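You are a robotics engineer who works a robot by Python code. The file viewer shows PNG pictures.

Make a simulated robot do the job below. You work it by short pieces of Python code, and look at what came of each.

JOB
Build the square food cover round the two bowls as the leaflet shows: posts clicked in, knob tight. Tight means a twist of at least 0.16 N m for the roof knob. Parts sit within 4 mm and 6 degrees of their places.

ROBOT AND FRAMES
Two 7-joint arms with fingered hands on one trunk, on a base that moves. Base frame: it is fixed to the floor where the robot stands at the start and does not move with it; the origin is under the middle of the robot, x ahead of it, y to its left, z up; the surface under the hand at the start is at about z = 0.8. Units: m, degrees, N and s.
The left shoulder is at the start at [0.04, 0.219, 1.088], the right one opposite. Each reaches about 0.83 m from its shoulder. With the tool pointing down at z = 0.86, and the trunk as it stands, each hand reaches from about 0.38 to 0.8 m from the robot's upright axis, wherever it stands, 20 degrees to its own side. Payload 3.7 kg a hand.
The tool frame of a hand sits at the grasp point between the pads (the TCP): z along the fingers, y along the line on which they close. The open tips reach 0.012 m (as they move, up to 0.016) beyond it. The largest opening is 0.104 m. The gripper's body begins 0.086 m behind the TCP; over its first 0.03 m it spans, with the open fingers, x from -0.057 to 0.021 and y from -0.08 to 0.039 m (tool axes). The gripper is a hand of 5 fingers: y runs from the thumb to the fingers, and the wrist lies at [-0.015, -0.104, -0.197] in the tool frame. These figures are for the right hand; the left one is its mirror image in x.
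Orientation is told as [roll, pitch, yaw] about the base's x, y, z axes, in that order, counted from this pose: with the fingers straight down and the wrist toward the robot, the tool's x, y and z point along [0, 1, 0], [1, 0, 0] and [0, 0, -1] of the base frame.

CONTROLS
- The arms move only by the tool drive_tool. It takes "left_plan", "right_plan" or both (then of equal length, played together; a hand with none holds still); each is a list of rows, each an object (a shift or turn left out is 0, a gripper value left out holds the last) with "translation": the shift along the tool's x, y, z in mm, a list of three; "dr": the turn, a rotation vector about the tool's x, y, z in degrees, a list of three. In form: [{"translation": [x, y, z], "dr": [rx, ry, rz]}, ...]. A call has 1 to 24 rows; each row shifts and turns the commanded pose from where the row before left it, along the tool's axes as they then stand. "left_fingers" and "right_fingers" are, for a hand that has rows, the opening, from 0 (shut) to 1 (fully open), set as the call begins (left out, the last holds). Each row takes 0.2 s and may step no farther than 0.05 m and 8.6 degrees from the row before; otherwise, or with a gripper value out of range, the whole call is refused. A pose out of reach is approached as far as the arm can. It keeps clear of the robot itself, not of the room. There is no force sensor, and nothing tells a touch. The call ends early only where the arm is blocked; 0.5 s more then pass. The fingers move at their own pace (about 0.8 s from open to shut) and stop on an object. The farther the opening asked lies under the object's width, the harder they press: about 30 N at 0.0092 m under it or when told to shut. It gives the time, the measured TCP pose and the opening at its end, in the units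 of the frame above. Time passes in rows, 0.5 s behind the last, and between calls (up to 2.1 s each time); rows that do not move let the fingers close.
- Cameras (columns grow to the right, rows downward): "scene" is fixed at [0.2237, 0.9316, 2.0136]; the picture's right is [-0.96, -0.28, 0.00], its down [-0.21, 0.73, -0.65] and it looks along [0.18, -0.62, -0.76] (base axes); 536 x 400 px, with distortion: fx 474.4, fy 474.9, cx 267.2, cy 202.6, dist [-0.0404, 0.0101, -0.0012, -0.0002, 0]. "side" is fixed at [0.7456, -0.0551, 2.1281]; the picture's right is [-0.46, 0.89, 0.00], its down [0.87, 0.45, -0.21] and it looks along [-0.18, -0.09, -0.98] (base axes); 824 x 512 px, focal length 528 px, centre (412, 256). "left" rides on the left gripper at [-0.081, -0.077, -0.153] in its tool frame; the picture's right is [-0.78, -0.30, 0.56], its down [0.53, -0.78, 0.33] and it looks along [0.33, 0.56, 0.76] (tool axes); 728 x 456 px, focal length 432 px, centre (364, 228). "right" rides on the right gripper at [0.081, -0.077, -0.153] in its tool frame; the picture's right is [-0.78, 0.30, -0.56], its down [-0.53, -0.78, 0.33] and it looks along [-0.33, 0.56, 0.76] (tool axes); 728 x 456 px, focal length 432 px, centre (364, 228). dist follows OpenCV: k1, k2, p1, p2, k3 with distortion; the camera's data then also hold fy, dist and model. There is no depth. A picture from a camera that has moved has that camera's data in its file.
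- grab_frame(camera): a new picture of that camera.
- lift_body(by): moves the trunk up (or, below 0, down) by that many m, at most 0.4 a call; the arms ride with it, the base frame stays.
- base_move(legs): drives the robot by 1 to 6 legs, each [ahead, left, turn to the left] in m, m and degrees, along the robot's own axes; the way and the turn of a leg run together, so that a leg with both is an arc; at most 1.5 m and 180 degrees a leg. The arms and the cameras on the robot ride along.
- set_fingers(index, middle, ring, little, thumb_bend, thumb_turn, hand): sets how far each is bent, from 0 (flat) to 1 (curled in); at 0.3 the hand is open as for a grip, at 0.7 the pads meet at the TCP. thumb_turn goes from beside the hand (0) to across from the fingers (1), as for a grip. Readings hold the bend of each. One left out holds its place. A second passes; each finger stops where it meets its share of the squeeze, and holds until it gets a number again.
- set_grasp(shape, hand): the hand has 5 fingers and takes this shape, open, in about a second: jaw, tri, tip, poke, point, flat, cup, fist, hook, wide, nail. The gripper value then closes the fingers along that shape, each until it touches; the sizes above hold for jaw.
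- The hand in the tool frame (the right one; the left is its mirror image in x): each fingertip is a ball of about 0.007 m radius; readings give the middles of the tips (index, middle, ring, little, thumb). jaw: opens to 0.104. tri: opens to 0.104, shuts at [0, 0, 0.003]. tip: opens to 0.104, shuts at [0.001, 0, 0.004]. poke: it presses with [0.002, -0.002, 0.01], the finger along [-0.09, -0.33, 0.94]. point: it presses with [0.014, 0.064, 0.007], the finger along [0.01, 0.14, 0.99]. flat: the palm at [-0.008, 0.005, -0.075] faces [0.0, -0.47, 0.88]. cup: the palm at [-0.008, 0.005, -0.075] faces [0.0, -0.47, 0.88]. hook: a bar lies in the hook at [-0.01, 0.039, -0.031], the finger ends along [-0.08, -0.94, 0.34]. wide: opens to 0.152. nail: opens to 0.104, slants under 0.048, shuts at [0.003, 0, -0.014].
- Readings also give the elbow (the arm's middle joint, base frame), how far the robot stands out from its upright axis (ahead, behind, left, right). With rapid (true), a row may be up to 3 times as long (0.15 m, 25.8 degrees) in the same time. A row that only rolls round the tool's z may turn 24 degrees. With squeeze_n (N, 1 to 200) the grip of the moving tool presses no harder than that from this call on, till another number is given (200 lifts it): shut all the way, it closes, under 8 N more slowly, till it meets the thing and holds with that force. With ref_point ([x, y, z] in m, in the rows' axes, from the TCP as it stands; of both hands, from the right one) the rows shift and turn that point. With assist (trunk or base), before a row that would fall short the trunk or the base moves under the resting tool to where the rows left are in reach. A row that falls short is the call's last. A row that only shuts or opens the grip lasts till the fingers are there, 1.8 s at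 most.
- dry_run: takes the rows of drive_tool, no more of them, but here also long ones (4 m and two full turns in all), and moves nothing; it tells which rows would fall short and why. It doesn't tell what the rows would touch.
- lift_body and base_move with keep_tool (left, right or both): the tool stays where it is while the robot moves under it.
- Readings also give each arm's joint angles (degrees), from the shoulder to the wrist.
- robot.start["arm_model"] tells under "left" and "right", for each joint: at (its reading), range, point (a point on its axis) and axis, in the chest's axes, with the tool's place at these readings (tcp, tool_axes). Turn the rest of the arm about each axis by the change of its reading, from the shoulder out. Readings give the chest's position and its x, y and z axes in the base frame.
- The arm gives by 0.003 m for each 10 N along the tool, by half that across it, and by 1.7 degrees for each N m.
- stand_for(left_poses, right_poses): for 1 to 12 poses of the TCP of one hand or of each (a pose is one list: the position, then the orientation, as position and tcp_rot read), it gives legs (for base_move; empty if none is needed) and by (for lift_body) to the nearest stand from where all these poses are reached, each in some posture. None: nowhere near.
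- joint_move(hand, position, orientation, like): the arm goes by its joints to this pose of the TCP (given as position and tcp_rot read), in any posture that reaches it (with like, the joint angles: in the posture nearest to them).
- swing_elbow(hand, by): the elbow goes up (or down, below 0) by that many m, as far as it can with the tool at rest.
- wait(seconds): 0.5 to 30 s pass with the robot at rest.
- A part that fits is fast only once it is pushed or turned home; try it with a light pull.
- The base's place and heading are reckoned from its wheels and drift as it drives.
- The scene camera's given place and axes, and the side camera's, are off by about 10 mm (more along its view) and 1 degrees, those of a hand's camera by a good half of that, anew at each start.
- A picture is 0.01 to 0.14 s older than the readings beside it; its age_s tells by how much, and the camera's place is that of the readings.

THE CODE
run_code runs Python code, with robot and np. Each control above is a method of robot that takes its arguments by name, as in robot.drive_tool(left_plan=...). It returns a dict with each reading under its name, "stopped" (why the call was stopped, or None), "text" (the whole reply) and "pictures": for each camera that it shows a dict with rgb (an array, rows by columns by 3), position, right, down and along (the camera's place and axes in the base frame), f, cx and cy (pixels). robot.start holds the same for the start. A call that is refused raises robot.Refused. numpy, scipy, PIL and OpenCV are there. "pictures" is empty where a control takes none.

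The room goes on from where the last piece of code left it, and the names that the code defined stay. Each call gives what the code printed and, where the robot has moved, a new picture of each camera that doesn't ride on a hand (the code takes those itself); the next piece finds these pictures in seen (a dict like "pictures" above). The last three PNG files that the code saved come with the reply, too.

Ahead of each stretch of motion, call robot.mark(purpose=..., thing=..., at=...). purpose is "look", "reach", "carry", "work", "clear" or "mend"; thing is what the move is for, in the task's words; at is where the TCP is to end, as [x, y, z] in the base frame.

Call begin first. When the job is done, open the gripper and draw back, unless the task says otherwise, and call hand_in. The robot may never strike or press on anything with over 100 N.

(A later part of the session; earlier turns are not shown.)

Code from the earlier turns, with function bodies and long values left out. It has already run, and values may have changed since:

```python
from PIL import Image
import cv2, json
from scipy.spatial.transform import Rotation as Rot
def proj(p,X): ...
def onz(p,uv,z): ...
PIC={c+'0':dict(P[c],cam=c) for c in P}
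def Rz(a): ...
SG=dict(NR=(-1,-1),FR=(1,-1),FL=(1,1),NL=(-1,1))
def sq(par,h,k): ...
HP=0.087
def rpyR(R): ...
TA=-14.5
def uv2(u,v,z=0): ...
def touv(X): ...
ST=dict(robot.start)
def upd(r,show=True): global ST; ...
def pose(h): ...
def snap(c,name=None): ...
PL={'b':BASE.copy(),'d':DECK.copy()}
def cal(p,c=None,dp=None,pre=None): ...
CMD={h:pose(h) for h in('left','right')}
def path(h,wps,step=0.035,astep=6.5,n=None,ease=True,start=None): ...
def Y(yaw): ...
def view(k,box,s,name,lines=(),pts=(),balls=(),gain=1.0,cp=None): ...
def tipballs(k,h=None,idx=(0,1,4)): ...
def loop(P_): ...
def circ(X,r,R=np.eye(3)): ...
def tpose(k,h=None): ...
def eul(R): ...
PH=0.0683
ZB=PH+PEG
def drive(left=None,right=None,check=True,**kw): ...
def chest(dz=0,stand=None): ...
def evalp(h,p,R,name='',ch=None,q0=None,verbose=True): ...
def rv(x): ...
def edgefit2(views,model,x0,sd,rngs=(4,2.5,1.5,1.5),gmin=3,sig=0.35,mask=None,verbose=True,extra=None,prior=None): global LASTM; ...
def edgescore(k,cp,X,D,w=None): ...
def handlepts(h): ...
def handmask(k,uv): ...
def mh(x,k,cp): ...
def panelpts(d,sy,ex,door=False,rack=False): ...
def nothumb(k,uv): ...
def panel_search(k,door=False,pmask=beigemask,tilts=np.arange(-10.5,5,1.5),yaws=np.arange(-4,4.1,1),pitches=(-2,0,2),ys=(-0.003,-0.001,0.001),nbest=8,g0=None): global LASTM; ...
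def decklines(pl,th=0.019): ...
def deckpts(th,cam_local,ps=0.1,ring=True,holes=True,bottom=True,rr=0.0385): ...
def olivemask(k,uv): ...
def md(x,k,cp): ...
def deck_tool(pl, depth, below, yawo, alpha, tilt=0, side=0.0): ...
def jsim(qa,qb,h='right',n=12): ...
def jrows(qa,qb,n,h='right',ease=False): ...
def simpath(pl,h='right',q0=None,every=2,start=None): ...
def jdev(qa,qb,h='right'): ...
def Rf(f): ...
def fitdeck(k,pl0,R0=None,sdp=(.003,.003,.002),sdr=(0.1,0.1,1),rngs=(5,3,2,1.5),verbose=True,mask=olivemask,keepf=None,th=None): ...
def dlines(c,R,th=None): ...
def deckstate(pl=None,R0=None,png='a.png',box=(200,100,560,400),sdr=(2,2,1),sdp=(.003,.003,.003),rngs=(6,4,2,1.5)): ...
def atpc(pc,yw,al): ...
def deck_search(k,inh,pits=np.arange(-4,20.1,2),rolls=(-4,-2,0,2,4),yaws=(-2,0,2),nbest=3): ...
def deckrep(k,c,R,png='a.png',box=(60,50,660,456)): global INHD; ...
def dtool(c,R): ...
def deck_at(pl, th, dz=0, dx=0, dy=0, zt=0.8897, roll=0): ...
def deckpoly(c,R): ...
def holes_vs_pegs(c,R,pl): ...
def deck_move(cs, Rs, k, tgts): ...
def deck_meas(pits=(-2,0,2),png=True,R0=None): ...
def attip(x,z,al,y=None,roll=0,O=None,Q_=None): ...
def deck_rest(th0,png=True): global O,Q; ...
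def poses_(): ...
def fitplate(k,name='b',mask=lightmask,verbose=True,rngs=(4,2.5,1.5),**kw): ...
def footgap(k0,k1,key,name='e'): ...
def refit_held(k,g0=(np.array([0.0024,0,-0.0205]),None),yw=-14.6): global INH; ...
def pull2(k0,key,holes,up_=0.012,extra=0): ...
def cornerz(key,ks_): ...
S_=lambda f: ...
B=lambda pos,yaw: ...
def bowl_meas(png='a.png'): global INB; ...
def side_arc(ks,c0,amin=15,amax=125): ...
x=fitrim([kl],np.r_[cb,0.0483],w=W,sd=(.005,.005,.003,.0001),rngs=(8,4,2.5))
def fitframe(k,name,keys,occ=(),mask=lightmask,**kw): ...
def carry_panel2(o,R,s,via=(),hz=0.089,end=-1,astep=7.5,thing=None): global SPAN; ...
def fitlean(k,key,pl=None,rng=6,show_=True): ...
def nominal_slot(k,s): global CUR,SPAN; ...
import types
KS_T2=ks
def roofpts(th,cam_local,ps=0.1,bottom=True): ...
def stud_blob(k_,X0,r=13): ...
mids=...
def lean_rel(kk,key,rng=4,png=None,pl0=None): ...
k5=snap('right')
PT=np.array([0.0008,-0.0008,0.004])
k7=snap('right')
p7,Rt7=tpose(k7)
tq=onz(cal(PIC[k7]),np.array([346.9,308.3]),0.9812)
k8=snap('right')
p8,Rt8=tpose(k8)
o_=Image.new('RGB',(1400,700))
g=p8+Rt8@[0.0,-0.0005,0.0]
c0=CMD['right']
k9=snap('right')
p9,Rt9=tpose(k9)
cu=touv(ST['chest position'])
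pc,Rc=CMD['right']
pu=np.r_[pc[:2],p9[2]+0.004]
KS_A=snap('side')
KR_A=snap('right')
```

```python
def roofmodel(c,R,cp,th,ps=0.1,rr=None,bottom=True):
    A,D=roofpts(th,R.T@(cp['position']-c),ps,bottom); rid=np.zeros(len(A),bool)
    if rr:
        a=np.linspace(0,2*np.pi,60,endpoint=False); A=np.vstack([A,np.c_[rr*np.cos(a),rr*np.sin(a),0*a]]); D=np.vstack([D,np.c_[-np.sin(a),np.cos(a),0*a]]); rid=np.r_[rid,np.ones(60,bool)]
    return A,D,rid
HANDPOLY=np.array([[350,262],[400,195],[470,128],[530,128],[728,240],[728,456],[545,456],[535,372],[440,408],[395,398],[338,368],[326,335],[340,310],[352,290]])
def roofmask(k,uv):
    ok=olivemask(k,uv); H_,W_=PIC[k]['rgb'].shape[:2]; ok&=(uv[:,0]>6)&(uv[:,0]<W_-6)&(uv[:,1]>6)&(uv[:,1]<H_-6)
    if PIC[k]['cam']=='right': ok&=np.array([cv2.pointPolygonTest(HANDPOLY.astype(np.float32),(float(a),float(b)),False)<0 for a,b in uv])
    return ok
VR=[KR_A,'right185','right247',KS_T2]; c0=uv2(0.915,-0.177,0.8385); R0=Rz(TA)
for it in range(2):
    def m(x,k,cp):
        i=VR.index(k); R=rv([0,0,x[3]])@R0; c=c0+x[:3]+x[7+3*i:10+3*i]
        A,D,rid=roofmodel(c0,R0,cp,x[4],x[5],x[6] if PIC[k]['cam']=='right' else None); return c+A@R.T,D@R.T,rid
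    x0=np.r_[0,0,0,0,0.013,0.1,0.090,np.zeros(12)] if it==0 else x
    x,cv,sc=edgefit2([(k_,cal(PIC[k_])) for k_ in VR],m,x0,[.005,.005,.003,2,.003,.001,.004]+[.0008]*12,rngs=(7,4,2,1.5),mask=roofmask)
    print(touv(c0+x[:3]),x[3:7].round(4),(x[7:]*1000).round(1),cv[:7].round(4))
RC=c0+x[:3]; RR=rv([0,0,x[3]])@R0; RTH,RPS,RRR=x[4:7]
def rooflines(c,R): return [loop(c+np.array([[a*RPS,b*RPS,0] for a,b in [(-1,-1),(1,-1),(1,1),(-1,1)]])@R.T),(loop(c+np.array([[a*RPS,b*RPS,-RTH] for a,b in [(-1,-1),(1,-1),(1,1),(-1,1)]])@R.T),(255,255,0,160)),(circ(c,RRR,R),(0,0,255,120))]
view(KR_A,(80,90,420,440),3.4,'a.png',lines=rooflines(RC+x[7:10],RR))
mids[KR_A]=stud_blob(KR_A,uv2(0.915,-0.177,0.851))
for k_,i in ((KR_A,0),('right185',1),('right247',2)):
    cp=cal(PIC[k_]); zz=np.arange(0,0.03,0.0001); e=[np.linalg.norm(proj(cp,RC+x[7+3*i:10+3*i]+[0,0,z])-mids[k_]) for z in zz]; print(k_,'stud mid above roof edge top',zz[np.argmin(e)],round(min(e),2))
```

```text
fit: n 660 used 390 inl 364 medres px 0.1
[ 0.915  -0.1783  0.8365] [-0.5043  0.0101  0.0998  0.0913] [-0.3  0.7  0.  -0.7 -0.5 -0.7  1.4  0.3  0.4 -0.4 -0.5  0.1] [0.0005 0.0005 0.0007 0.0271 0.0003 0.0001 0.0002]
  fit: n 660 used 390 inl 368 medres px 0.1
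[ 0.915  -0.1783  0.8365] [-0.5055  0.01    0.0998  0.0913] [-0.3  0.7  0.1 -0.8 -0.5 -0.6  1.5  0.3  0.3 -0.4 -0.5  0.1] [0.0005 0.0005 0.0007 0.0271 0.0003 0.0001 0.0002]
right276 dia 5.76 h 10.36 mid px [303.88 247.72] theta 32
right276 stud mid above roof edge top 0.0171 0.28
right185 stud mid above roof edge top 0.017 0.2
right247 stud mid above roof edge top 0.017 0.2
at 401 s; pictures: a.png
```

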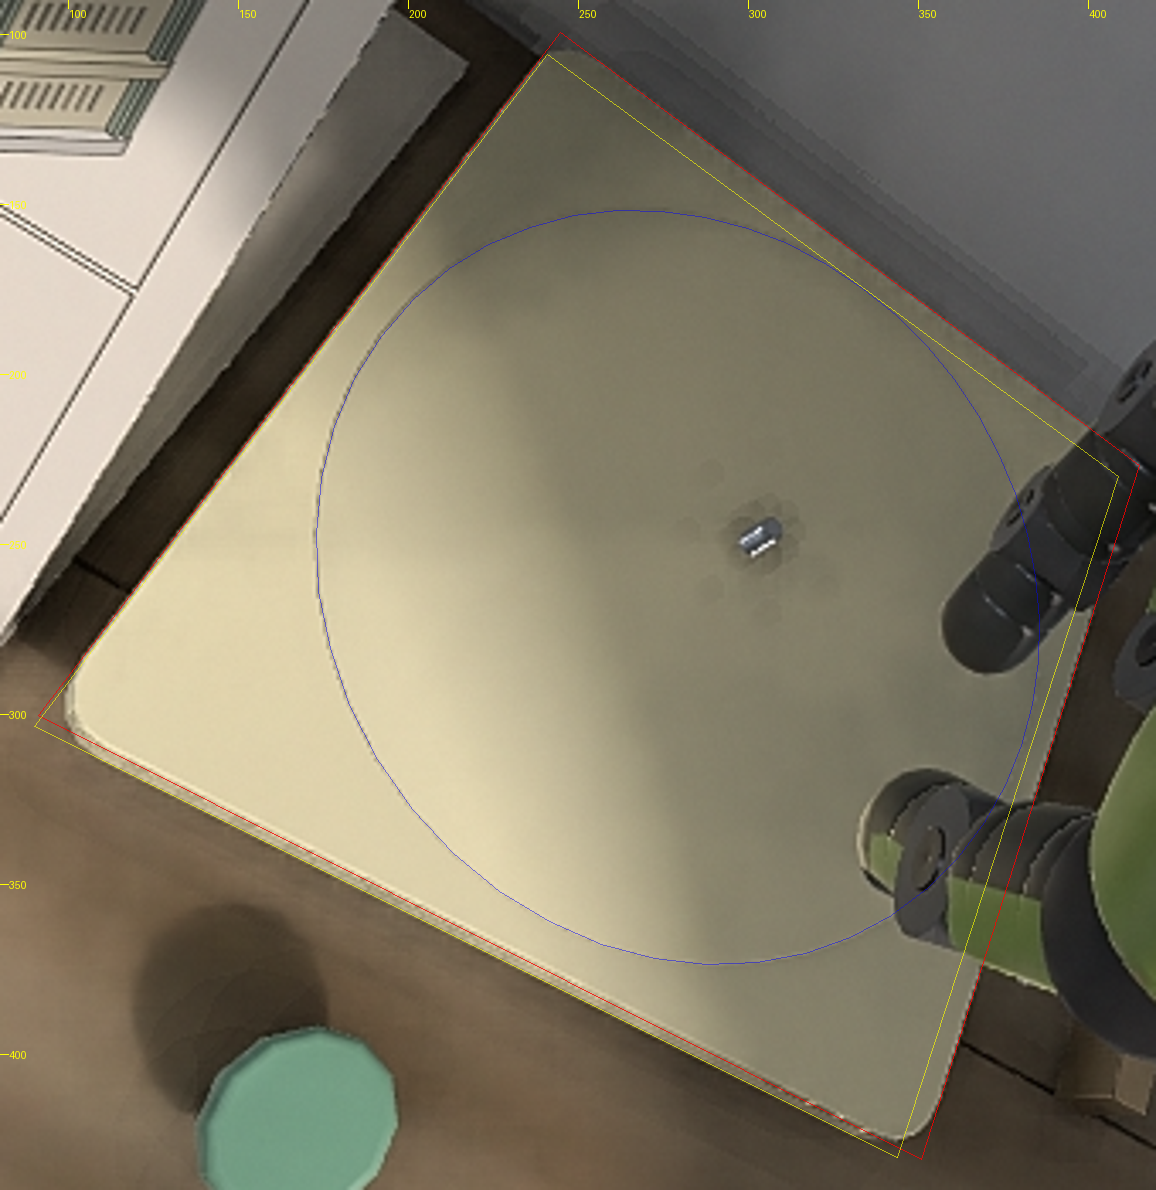

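```python
robot.mark(purpose='reach',thing='roof',at=list(RC+[0,0,0.022]))
r=upd(robot.base_move(legs=[[0.075,0,0]])); print(r['text'][:600])
CMD['right']=pose('right'); CMD['left']=pose('left')
def fitroof(k,c0,R0,sdp=(.004,.004,.003),sdr=(.2,.2,1),rngs=(7,4,2,1.5),verbose=True,keepf=None,mask=roofmask):
    cp=cal(PIC[k]); A,D,rid=roofmodel(c0,R0,cp,RTH,RPS,RRR if PIC[k]['cam']=='right' else None)
    if keepf is not None: kp=keepf(A,proj(cp,c0+A@R0.T)); A,D,rid=A[kp],D[kp],rid[kp]
    def m(x,k,cp):
        R=rv(x[3:6])@R0; return c0+x[:3]+A@R.T,D@R.T,rid
    x,cv,sc=edgefit2([(k,cp)],m,np.zeros(6),list(sdp)+list(sdr),rngs=rngs,mask=mask,verbose=verbose)
    if verbose: print('  roof d',(x[:3]*1000).round(1),x[3:].round(2),'sd',(cv[:3]*1000).round(2),cv[3:].round(2),'score',round(sc))
    return c0+x[:3],rv(x[3:6])@R0,sc
k=snap('right'); c,R,sc=fitroof(k,RC,RR,rngs=(12,7,4,2,1.5)); print(touv(c),eul(R)); p,Rt=tpose(k); print(touv(p),rpyR(Rt))
view(k,(0,0,500,456),2.4,'a.png',lines=rooflines(c,R),pts=[c+[0,0,0.0225]])
```

```text
clock: 402.9
left_position: [0.766, 0.4225, 1.0393]
left_tcp_rot: [-0.1, 0.1, -22.0]
left_finger_gap: 0.0901
left_shape: wide
left_bend: [0.35, 0.35, 0.35, 0.35, 0.36, 0.98]
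left_fingertips: [[-0.0057, 0.0524, 0.0042], [0.0115, 0.0526, 0.0044], [0.0281, 0.0528, 0.0003], [0.0431, 0.053, -0.0171], [-0.0005, -0.0532, 0.0034]]
left_joint angles: [91.8, 94.9, -78.1, 111.0, 89.2, -66.3, 9.3]
left_elbow: [0.416, 0.6067, 1.1722]
right_position: [0.8404, -0.3974, 0.9846]
right_tcp_rot: [0.1, 0.0, -14.4]
right_finger_gap: 0.0172
right_shape: tip
right_bend: [0.63, 0.93, 0.95, 0.96, 0.64, 1.0]
right_fing
  fit: n 180 used 83 inl 81 medres px 0.09
  roof d [ 0.1 -1.4  1.8] [ 0.09 -0.2  -0.07] sd [0.12 0.04 0.24] [0.14 0.1  0.05] score 75
[ 0.9154 -0.1797  0.8383] [  0.14  -0.17 -15.07]
[ 0.9134 -0.1755  0.9861] [179.9765  -0.0372  61.2044]
at 403 s; pictures: scene, side, a.png
```

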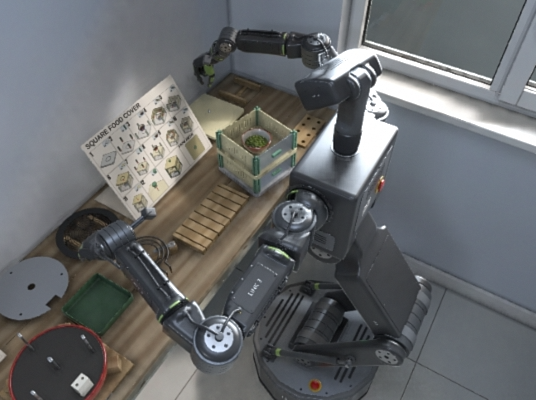

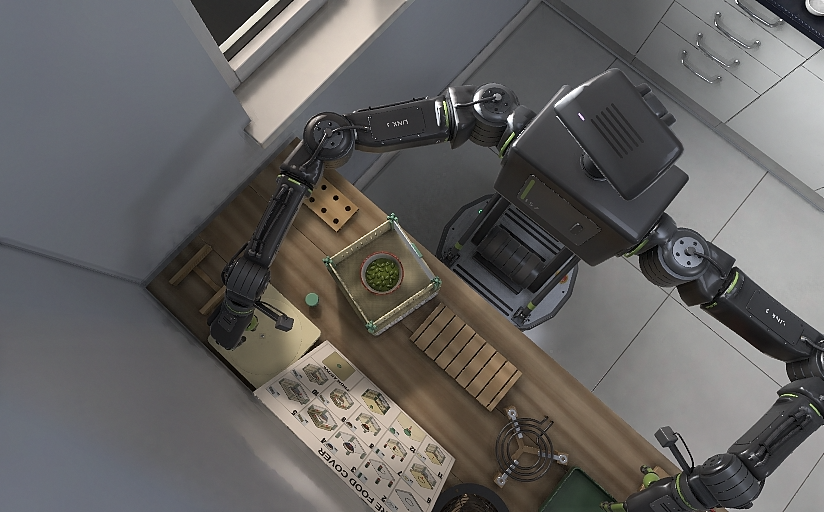

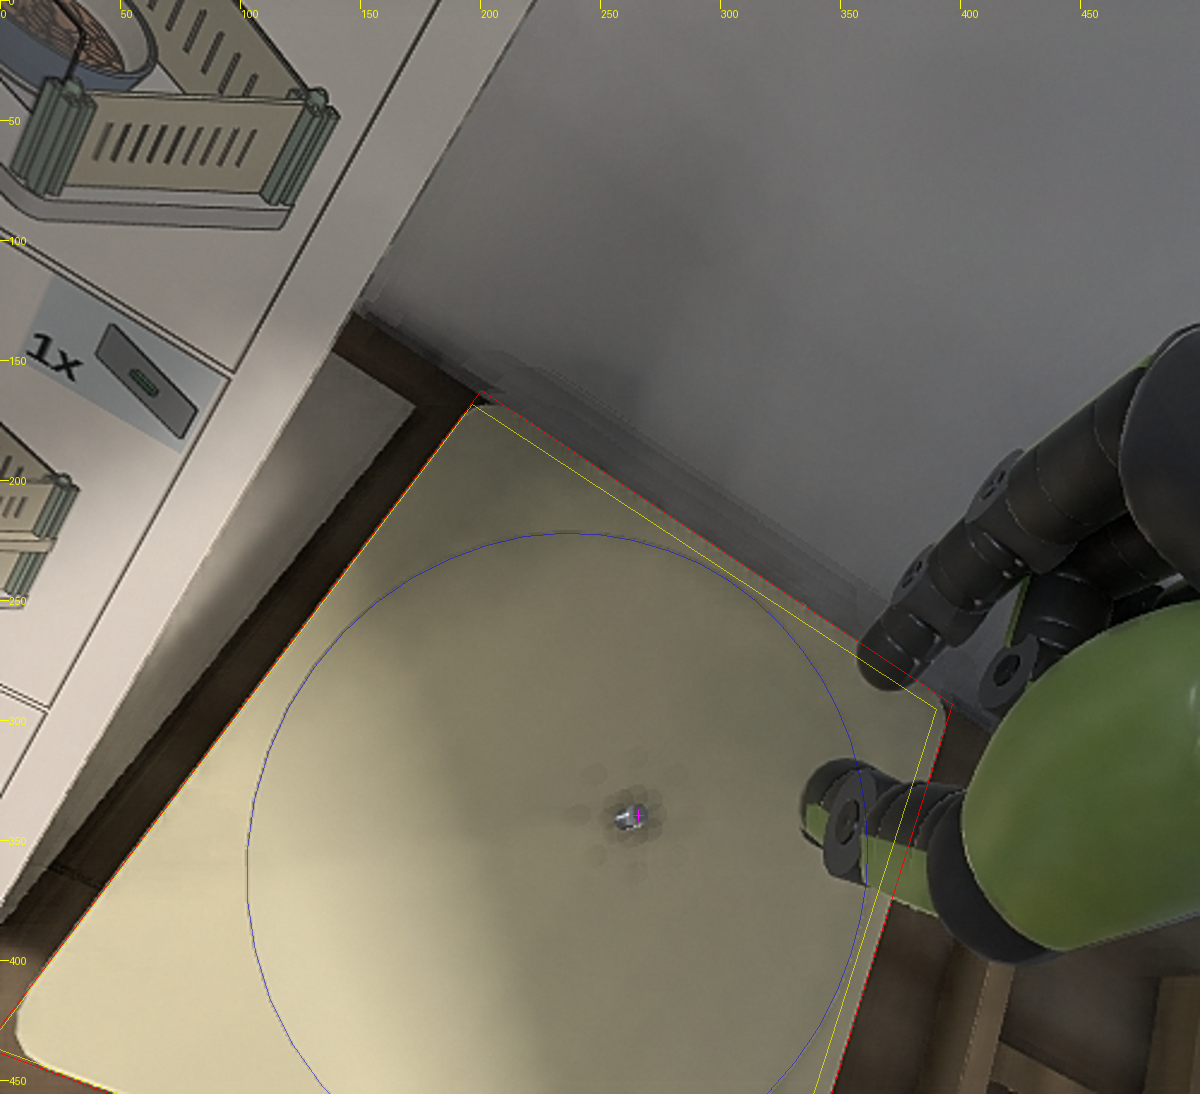

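```python
R0=np.array([[0,1,0],[1,0,0],[0,0,-1.]]).T
CMD['right']=pose('right'); CMD['left']=pose('left'); print(rpyR(Rt),rpyR(CMD['right'][1]), Rot.from_matrix(Rt.T@CMD['right'][1]).magnitude())
import dis
def gnames(code):
    s={i.argval for i in dis.get_instructions(code) if i.opname=='LOAD_GLOBAL'}
    for c_ in code.co_consts:
        if isinstance(c_,types.CodeType): s|=gnames(c_)
    return s
use={}
for n,v in list(globals().items()):
    if isinstance(v,types.FunctionType) and v.__globals__ is globals():
        for g_ in gnames(v.__code__):
            if g_ in globals() and not callable(globals()[g_]) and not isinstance(globals()[g_],types.ModuleType): use.setdefault(g_,[]).append(n)
print({g_:v[:5] for g_,v in use.items()})
```

```text
[  0.0301  -0.0321 -14.2957] [  0.1   0.  -14.4] 0.0022616705446137104
{'DP': ['cal', 'BA'], 'CAL': ['cal', 'BA'], 'PREK': ['cal'], 'PRE': ['cal', 'BA'], 'SG': ['sq', 'BA', 'plateedges', 'fitplate', 'deckpts'], 'HP': ['BA', 'plateedges', 'measure_post', 'sideplate', 'carry_post'], 'OBS': ['BA', 'addholes'], 'TIPO': ['BA'], 'PT': ['BA', 'addholes'], 'PIC': ['BA', 'snap', 'sv', 'img', 'fithole'], 'PL': ['BA', 'addholes', 'fitplate', 'carry_post', 'appgap'], 'R0': ['Rrpy', 'rpyR', 'm'], 'AM': ['fk', 'ik', 'evalstand', 'evalp', 'simpath'], 'TA': ['uv2', 'touv', 'rack_nom', 'look_rack', 'grab_panel'], 'BASE': ['bp'], 'BY': ['bp'], 'poses': ['evalstand'], 'LOG': ['upd'], 'ST': ['upd', 'pose', 'show', 'snap', '_drive'], 'NP': ['snap'], 'robot': ['snap', 'drive', 'dry', 'carry_post', 'insert_post'], 'HW': ['fithole', 'addholes', 'plateedges', 'deckpts'], 'CMD': ['path', 'torows', 'drive', 'hold', 'sync'], 'PH': ['postlines', 'postedges'], 'PEG': ['postlines', 'postedges', 'riblines'], 'PW': ['postlines', 'postedges', 'riblines', 'deck_at',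 'footgap'], 'GW': ['postedges', 'riblines'], 'LASTM': ['drawM', 'fitpost', 'fitpanel_ms', 'panel_search', 'refit_held'], 'ZB': ['fitpost', 'measure_post', 'tool_keep', 'carry_post', 'approach_post'], 'PS': ['plateedges'], 'FILLED': ['fitplate'], 'INH': ['measure_post', 'tool_keep', 'grab_post', 'carry_post', 'approach_post'], 'PYAW': ['measure_rack', 'release_and_go', 'go_post'], 'POST': ['measure_rack', 'release_and_go', 'go_post', 'poses_'], 'TIPC': ['grip_pose'], 'XO': ['grip_pose'], 'xk': ['botedges'], 'pc': ['side_c'], 'PD': ['paneledges', 'panellines', 'm_', 'panelside', 'fitpanel'], 'vi': ['m_', 'md'], 'DK': ['m_'], 'o0': ['m_'], 'R0p': ['m_'], 'HD': ['panelpts'], 'LEAN': ['panel_grip', 'panel_search'], 'GD': ['panel_grip', 'measure_panel', 'look_rack', 'grab_panel', 'panel_search'], 'tc': ['bpx'], 'SIDE': ['slot_pose', 'measure_panel'], 'INP': ['carry_panel', 'measure_panel', 'approach_panel', 'lower_panel', 'pose_in_slot'], 'DTH': ['fitframe', 'deck_tool', 'fitdeck', 'dlines', 'deck_search'], 'CUR': ['measure_panel', 'slide_down', 'enter_first', 'enter_second', 'to_peg'], 'SPAN': ['measure_panel', 'corner_pose', 'to_peg', 'nominal_slot'], 'LASTPL': ['step_panel'], 'RACK': ['go_panel', 'look_rack'], 'SEATED': ['hidden_by_panels'], 'PO': ['mh'], 'THUMB': ['nothumb'], 'd0': ['md'], 'FT': ['deck_tool'], 'VR': ['m'], 'c0': ['m'], 'HPTS': ['jsim', 'simpath'], 'rvv': ['Rf'], 'R': ['Rf'], 'DRR': ['fitdeck', 'deck_search', 'bowl_meas'], 'PC': ['atpc', 'deck_search'], 'INHD': ['deckrep', 'dtool', 'deck_meas'], 'Rd': ['deck_at'], 'Q': ['attip', 'deck_rest'], 'TP': ['attip'], 't0': ['attip'], 'O': ['deck_rest'], 'INB': ['B', 'bowl_meas'], 'W': ['bowl_meas'], 'PYW': ['_fitframe'], 'HANDPOLY': ['roofmask'], 'RRR': ['rooflines', 'fitroof'], 'RPS': ['rooflines', 'fitroof'], 'RTH':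 ['rooflines', 'fitroof']}
at 403 s; pictures: none, as the robot has not moved
```

```python
SB,STOP=0.0115,0.0225
CMD['right']=(p,Rt); Rg=Y(eul(R)[2]); PB=np.array([0.001,0.0,0.0118])
g=c+[0,0,SB]-Rg@PB
drive(right=path('right',[(g+[0,0,0.014],Rg)],step=0.03),rf=0.125)
k=snap('right'); c,R,sc=fitroof(k,c,Rz(eul(R)[2])); p,Rt=tpose(k); print('stud base in tool',(Rt.T@(c+[0,0,SB]-p)*1000).round(1)); print(ST['right_fingertips'])
def studlines(c,R): return [circ(c+R@[0,0,SB],0.0027,R),circ(c+R@[0,0,STOP],0.0027,R)]
view(k,(0,0,500,456),2.2,'b.png',lines=rooflines(c,R))
view(k,(300,250,400,370),9,'a.png',lines=studlines(c,R),balls=tipballs(k,idx=(0,4)),gain=1.3)
```

```text
right 5 rows; meas-cmd mm [-2.4  0.9 -1.8] deg [-0.07  0.12  0.07] gap 0.0122 elbow [ 0.528 -0.247  1.145]
  fit: n 180 used 65 inl 65 medres px 0.07
  roof d [-0.1  0.1 -2.6] [ 0.1  -0.21 -0.07] sd [0.12 0.03 0.17] [0.12 0.07 0.04] score 59
stud base in tool [ 1.1  1.6 26.3]
[[-0.0002, 0.014, 0.0036], [-0.0087, -0.004, -0.0473], [-0.025, -0.007, -0.0553], [-0.0356, -0.0078, -0.0619], [0.0002, -0.0144, 0.0028]]
at 404 s; pictures: scene, side, b.png, a.png
```

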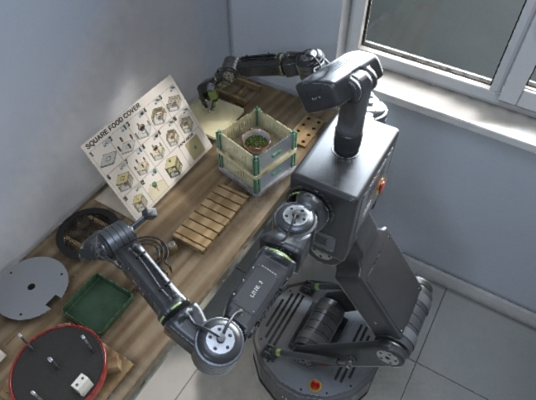

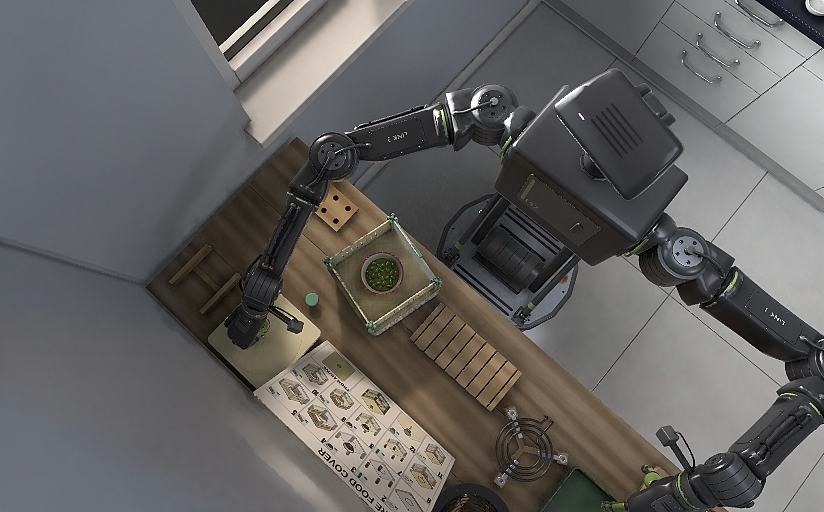

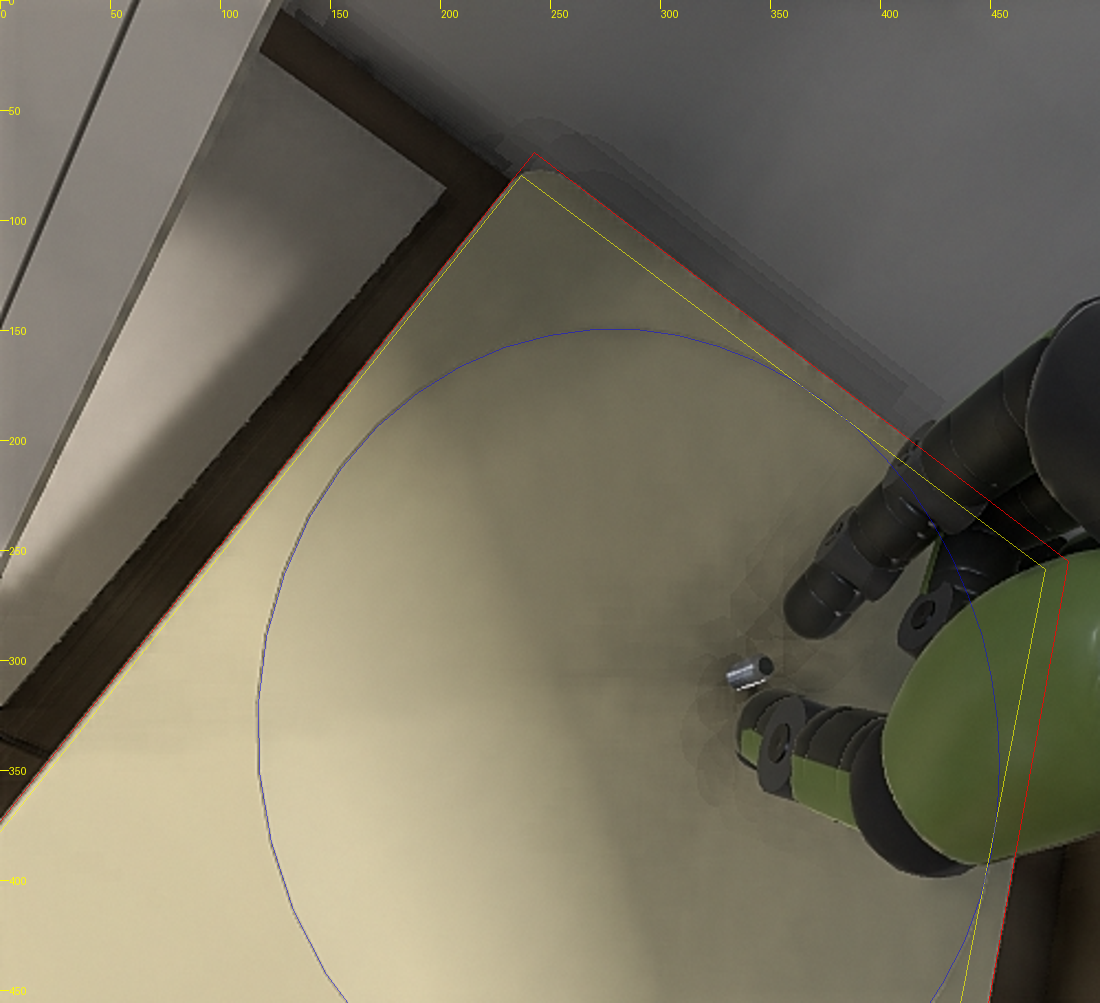

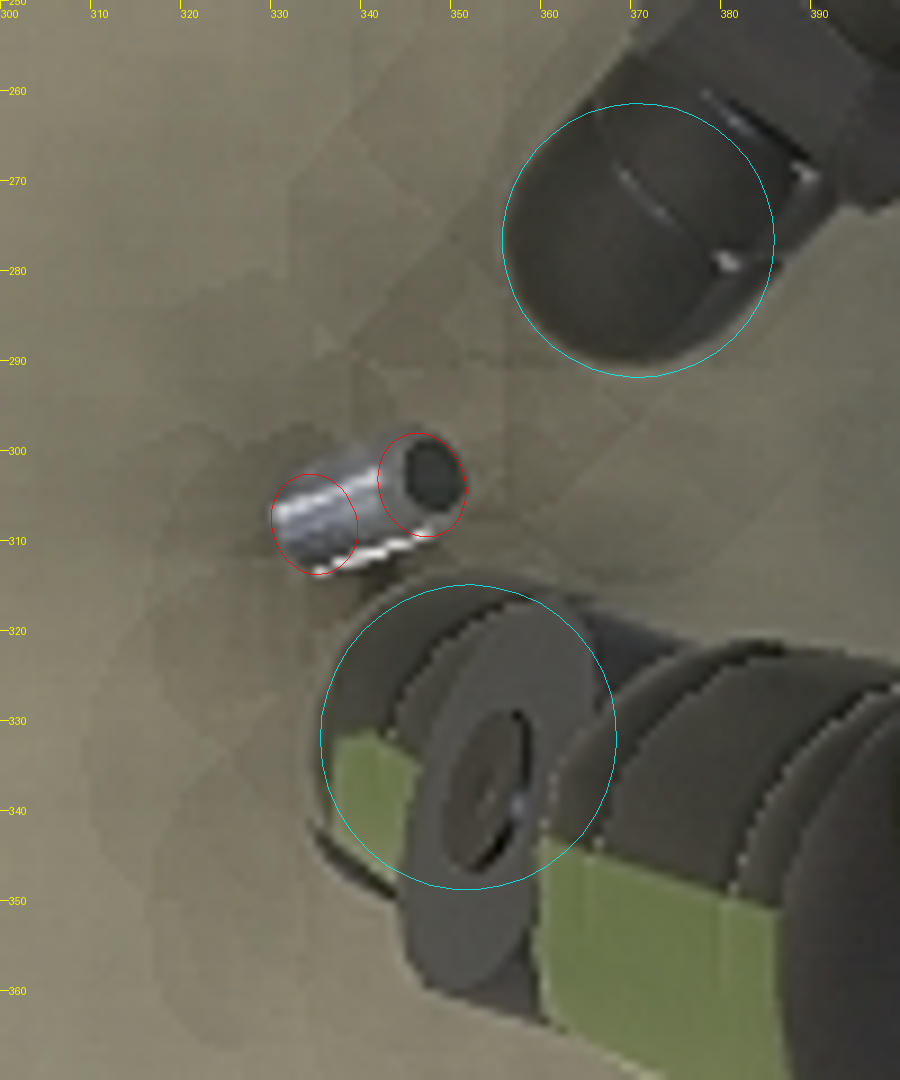

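```python
STOP=0.0236
CMD['right']=(p,Rt); PB=np.array([0.0007,-0.0002,0.0112]); g=c+[0,0,SB]-Rt@PB
drive(right=[(g+[0,0,z],Rt) for z in (0.008,0.003,0.0)]); c0_=CMD['right']
k=snap('right'); c,R,sc=fitroof(k,c,Rz(eul(R)[2]),rngs=(5,3,2,1.5)); p,Rt=tpose(k); print('lag',((p-c0_[0])*1000).round(1),'stud base in tool',(Rt.T@(c+[0,0,SB]-p)*1000).round(1)); print(ST['right_fingertips'])
view(k,(310,250,410,370),9,'a.png',lines=studlines(c,R),balls=tipballs(k,idx=(0,4)),gain=1.3)
```

```text
right 3 rows; meas-cmd mm [1.9 2.1 1.2] deg [-0.12  0.03 -0.04] gap 0.0122 elbow [ 0.532 -0.24   1.137]
  fit: n 180 used 66 inl 65 medres px 0.09
  roof d [ 0.9 -0.9  0.4] [-0.02 -0.18  0.01] sd [0.13 0.03 0.16] [0.11 0.06 0.03] score 60
lag [1.2 0.2 1. ] stud base in tool [-0.3 -0.2 11.8]
[[-0.0002, 0.014, 0.0036], [-0.0087, -0.004, -0.0473], [-0.025, -0.007, -0.0553], [-0.0356, -0.0078, -0.0619], [0.0002, -0.0144, 0.0028]]
at 405 s; pictures: scene, side, a.png
```

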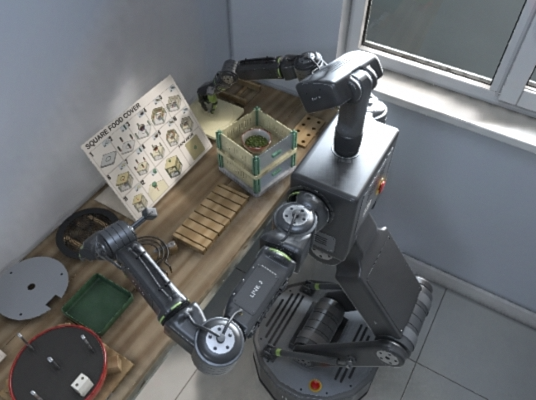

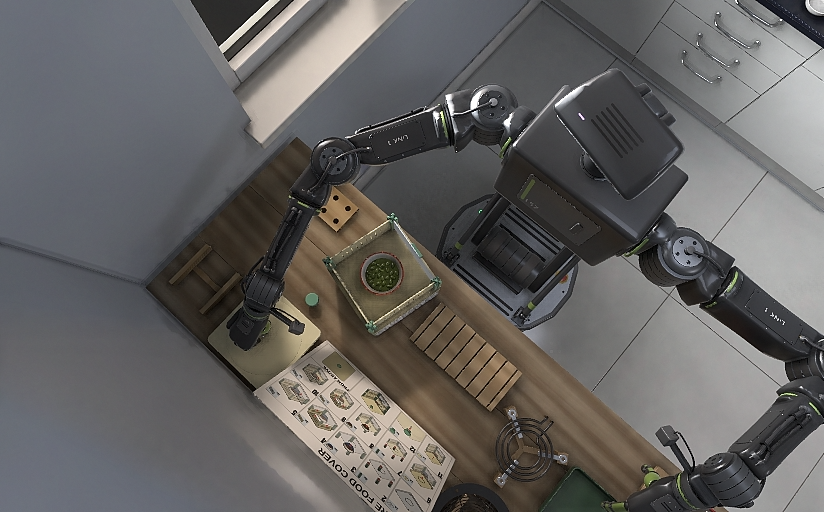

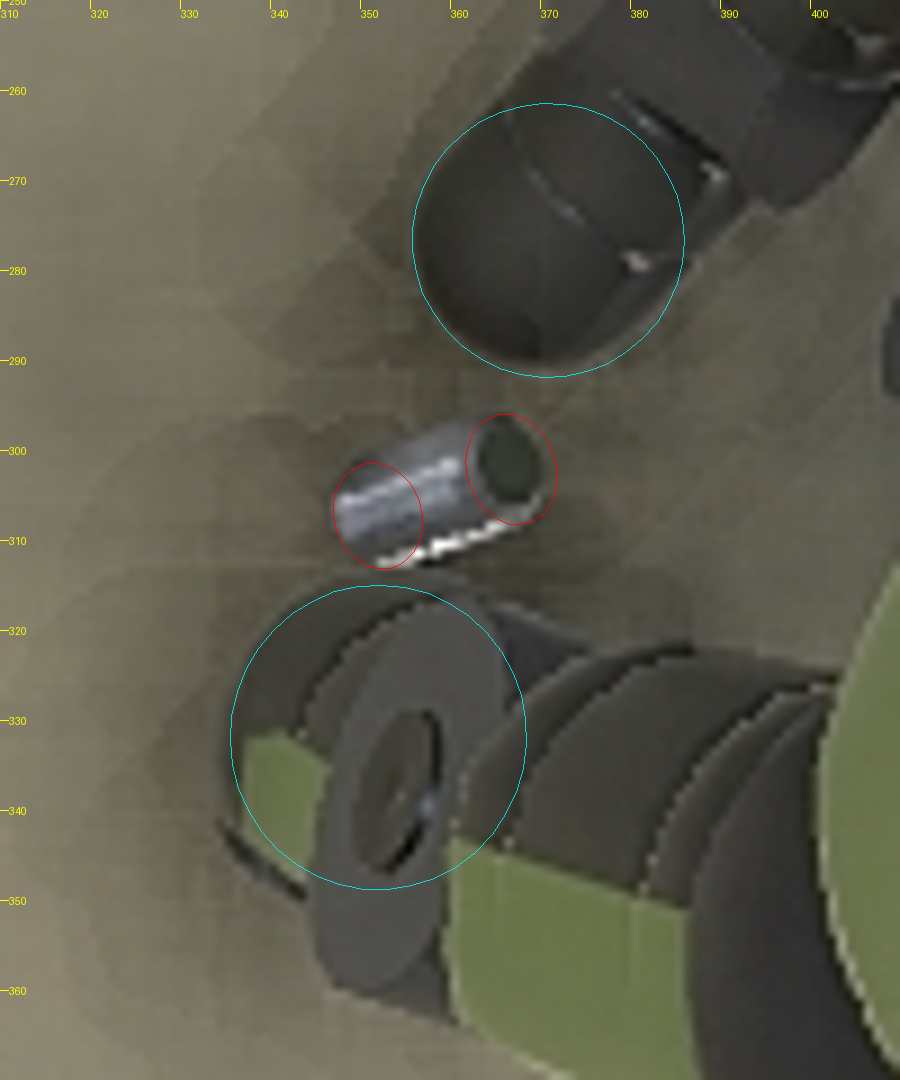

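```python
CMD['right']=(p,Rt); g=p+Rt@[-0.0009,0,0.0013]
drive(right=[(g,Rt)])
k=snap('right'); c,R,sc=fitroof(k,c,Rz(eul(R)[2]),rngs=(4,2,1.5),verbose=False); p,Rt=tpose(k); sb=Rt.T@(c+[0,0,SB]-p); print('stud base in tool',(sb*1000).round(1))
if abs(sb[0]-0.0006)<0.0008 and abs(sb[1])<0.0012 and sb[2]<0.0116:
    drive(right=[CMD['right']],rf=0.0,squeeze_n=20)
    k=snap('right'); c,R,sc=fitroof(k,c,Rz(eul(R)[2]),sdr=(1,1,3),rngs=(8,4,2,1.5)); p,Rt=tpose(k); print('stud base in tool',(Rt.T@(c+R@[0,0,SB]-p)*1000).round(1),eul(R)); print(ST['right_fingertips'],ST['right_bend'])
view(k,(310,250,410,370),9,'a.png',lines=studlines(c,R),balls=tipballs(k,idx=(0,4)),gain=1.3)
```

```text
right 1 rows; meas-cmd mm [-0.2  1.6  1.3] deg [ 0.08 -0.19 -0.11] gap 0.0122 elbow [ 0.532 -0.24   1.135]
stud base in tool [ 0.5 -0.8 11.7]
at 406 s; pictures: scene, side, a.png
```

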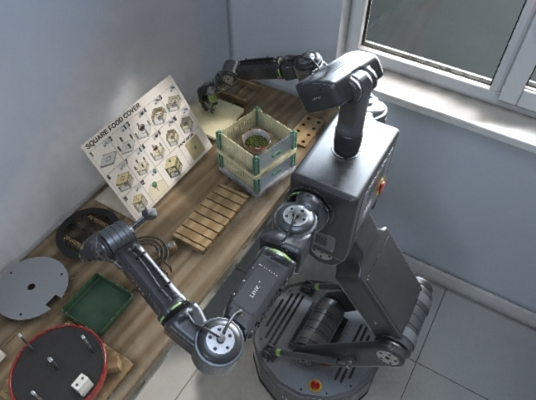

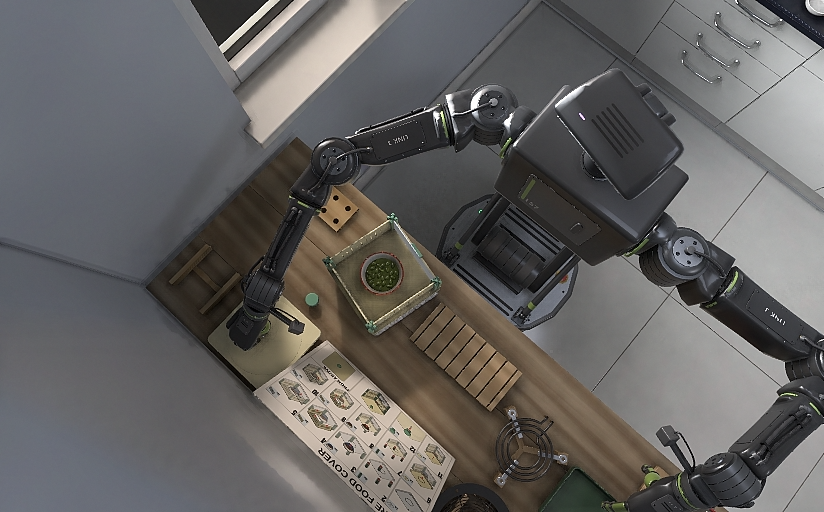

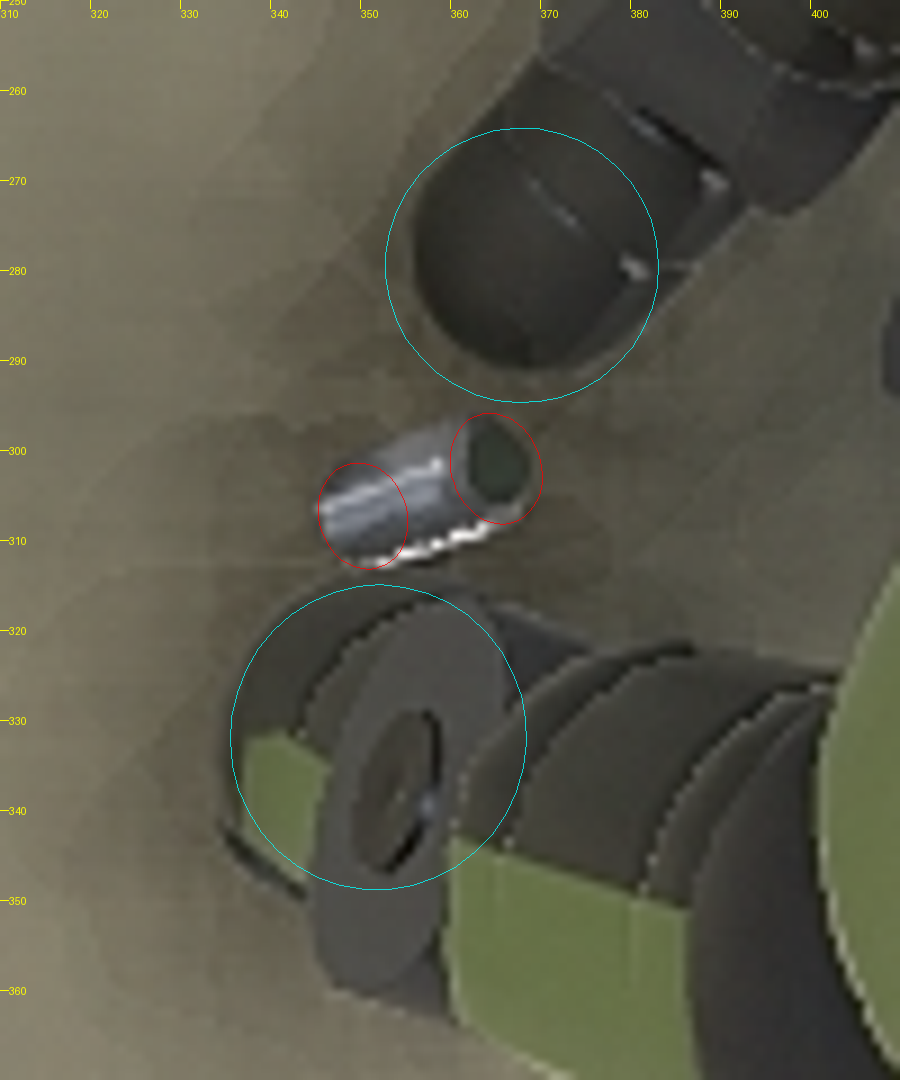

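```python
pc,Rc=CMD['right']
drive(right=[(pc+[0,0,0.0004],Rc),(pc+[0,0,0.0004],Rc)],rf=0.0,squeeze_n=20)
k=snap('right'); c,R,sc=fitroof(k,c,Rz(eul(R)[2]),sdr=(1,1,3),rngs=(8,4,2,1.5)); p,Rt=tpose(k); print('stud base in tool',(Rt.T@(c+R@[0,0,SB]-p)*1000).round(1),eul(R)); print(ST['right_fingertips'],ST['right_bend'])
view(k,(310,250,410,370),9,'a.png',lines=studlines(c,R),balls=tipballs(k,idx=(0,4)),gain=1.3)
```

```text
right 2 rows; meas-cmd mm [-0.5 -0.8  0.5] deg [ 0.11 -0.09 -0.11] gap 0.0013 elbow [ 0.532 -0.24   1.135]
  fit: n 180 used 66 inl 64 medres px 0.09
  roof d [ 0.6 -0.2 -1.5] [-0.03 -0.16  0.21] sd [0.14 0.03 0.19] [0.14 0.07 0.03] score 59
stud base in tool [ 1.5 -1.3 11. ] [  0.02  -0.16 -14.97]
[[0.0037, 0.0052, 0.0034], [-0.0094, -0.0042, -0.051], [-0.0248, -0.0074, -0.06], [-0.0365, -0.0081, -0.0646], [-0.0005, -0.0088, 0.0019]] [0.7, 0.95, 0.97, 0.98, 0.69, 1.0]
at 407 s; pictures: scene, side, a.png
```

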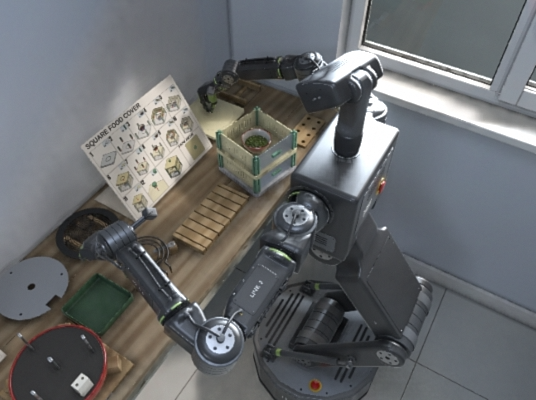

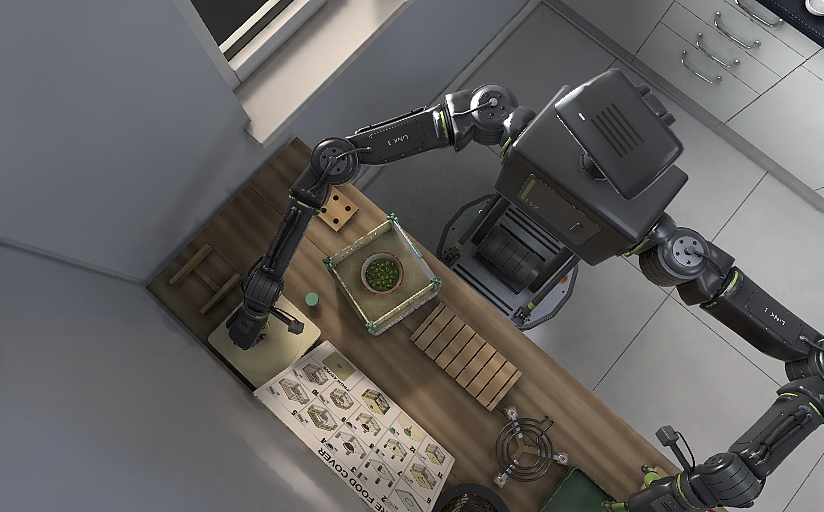

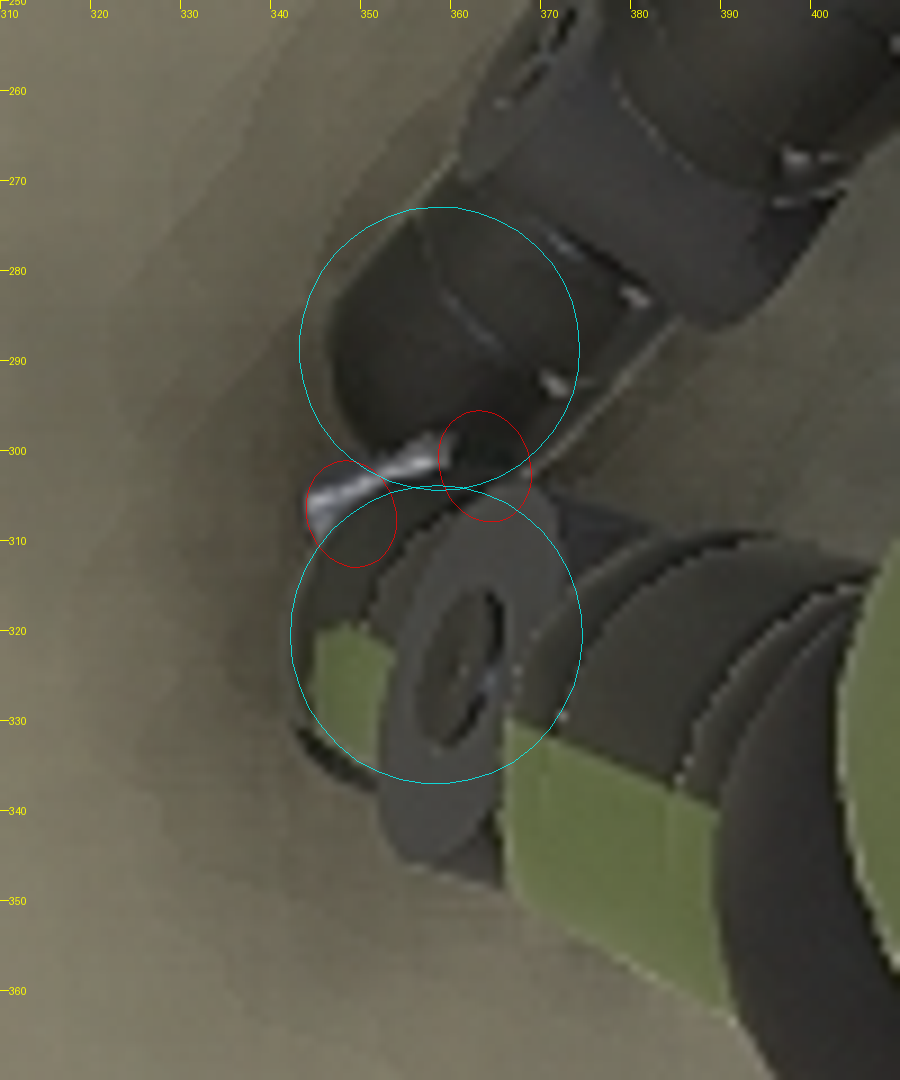

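```python
robot.mark(purpose='carry',thing='roof',at=list(PL['e'][:3]+[0,0,PH+0.011+SB+0.011]))
INR=(Rt.T@(c-p),Rt.T@R); K_HELD0=k; CMD['right']=(p,Rt)
drive(right=[(p+[0,0,z],Rt) for z in (0.002,0.005,0.008)])
def roof_meas(k,search=True,verbose=True):
    p,Rt=tpose(k); c0=p+Rt@INR[0]; R0_=Rt@INR[1]; cp=cal(PIC[k]); pv=np.array([0,0,SB+0.008]); pc=c0+R0_@pv; out=[]
    if search:
        for dz in (0,-0.004,-0.008):
          for a in np.arange(-8,8.1,2):
            for b in np.arange(-8,8.1,2):
                for g_ in np.arange(-12,12.1,2):
                    R1=R0_@rv([a,b,0])@Rz(g_); c1=pc-R1@pv+[0,0,dz]; A,D,rid=roofmodel(c1,R1,cp,RTH,RPS,None); X=c1+A@R1.T; U=proj(cp,X); ok=(U[:,0]>8)&(U[:,0]<345)&(U[:,1]>8)&(U[:,1]<448)|((U[:,0]>=345)&(U[:,0]<420)&(U[:,1]<180)&(U[:,1]>8))
                    out.append((edgescore(k,cp,X[ok],(D@R1.T)[ok]),c1,R1))
        out.sort(key=lambda o:-o[0])
    res=[fitroof(k,c1,R1,sdp=(.003,.003,.004),sdr=(3,3,3),rngs=(10,5,3,2,1.5),verbose=False) for _,c1,R1 in out[:5]+[(0,c0,R0_)]]
    c,R,sc=max(res,key=lambda r:r[2])
    if verbose: print('  roof scores',[round(r[2]) for r in res],'at',touv(c),eul(R),'stud base in tool',(Rt.T@(c+R@[0,0,SB]-p)*1000).round(1))
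    return c,R
k=snap('right'); c,R=roof_meas(k); p,Rt=tpose(k); print(ST['right_fingertips'],ST['right_bend'])
view(k,(0,0,500,456),2.2,'b.png',lines=rooflines(c,R))
view(k,(310,250,410,370),9,'a.png',lines=studlines(c,R),balls=tipballs(k,idx=(0,4)),gain=1.3)
```

```text
right 3 rows; meas-cmd mm [-1.6  0.2  1.6] deg [-0.01  0.05 -0.01] gap 0.0001 elbow [ 0.532 -0.242  1.14 ]
  roof scores [25, 21, 22, 19, 19, 3] at [ 0.915  -0.174   0.8446] [ 5.93  7.03 -5.3 ] stud base in tool [ 6.5 -0.  10.3]
[[0.0043, -0.0049, -0.0005], [-0.0083, -0.0028, -0.0593], [-0.0253, -0.0055, -0.0651], [-0.0367, -0.0051, -0.0707], [-0.0058, 0.0031, -0.002]] [0.74, 1.0, 1.0, 1.0, 0.74, 1.0]
at 408 s; pictures: scene, side, b.png, a.png
```

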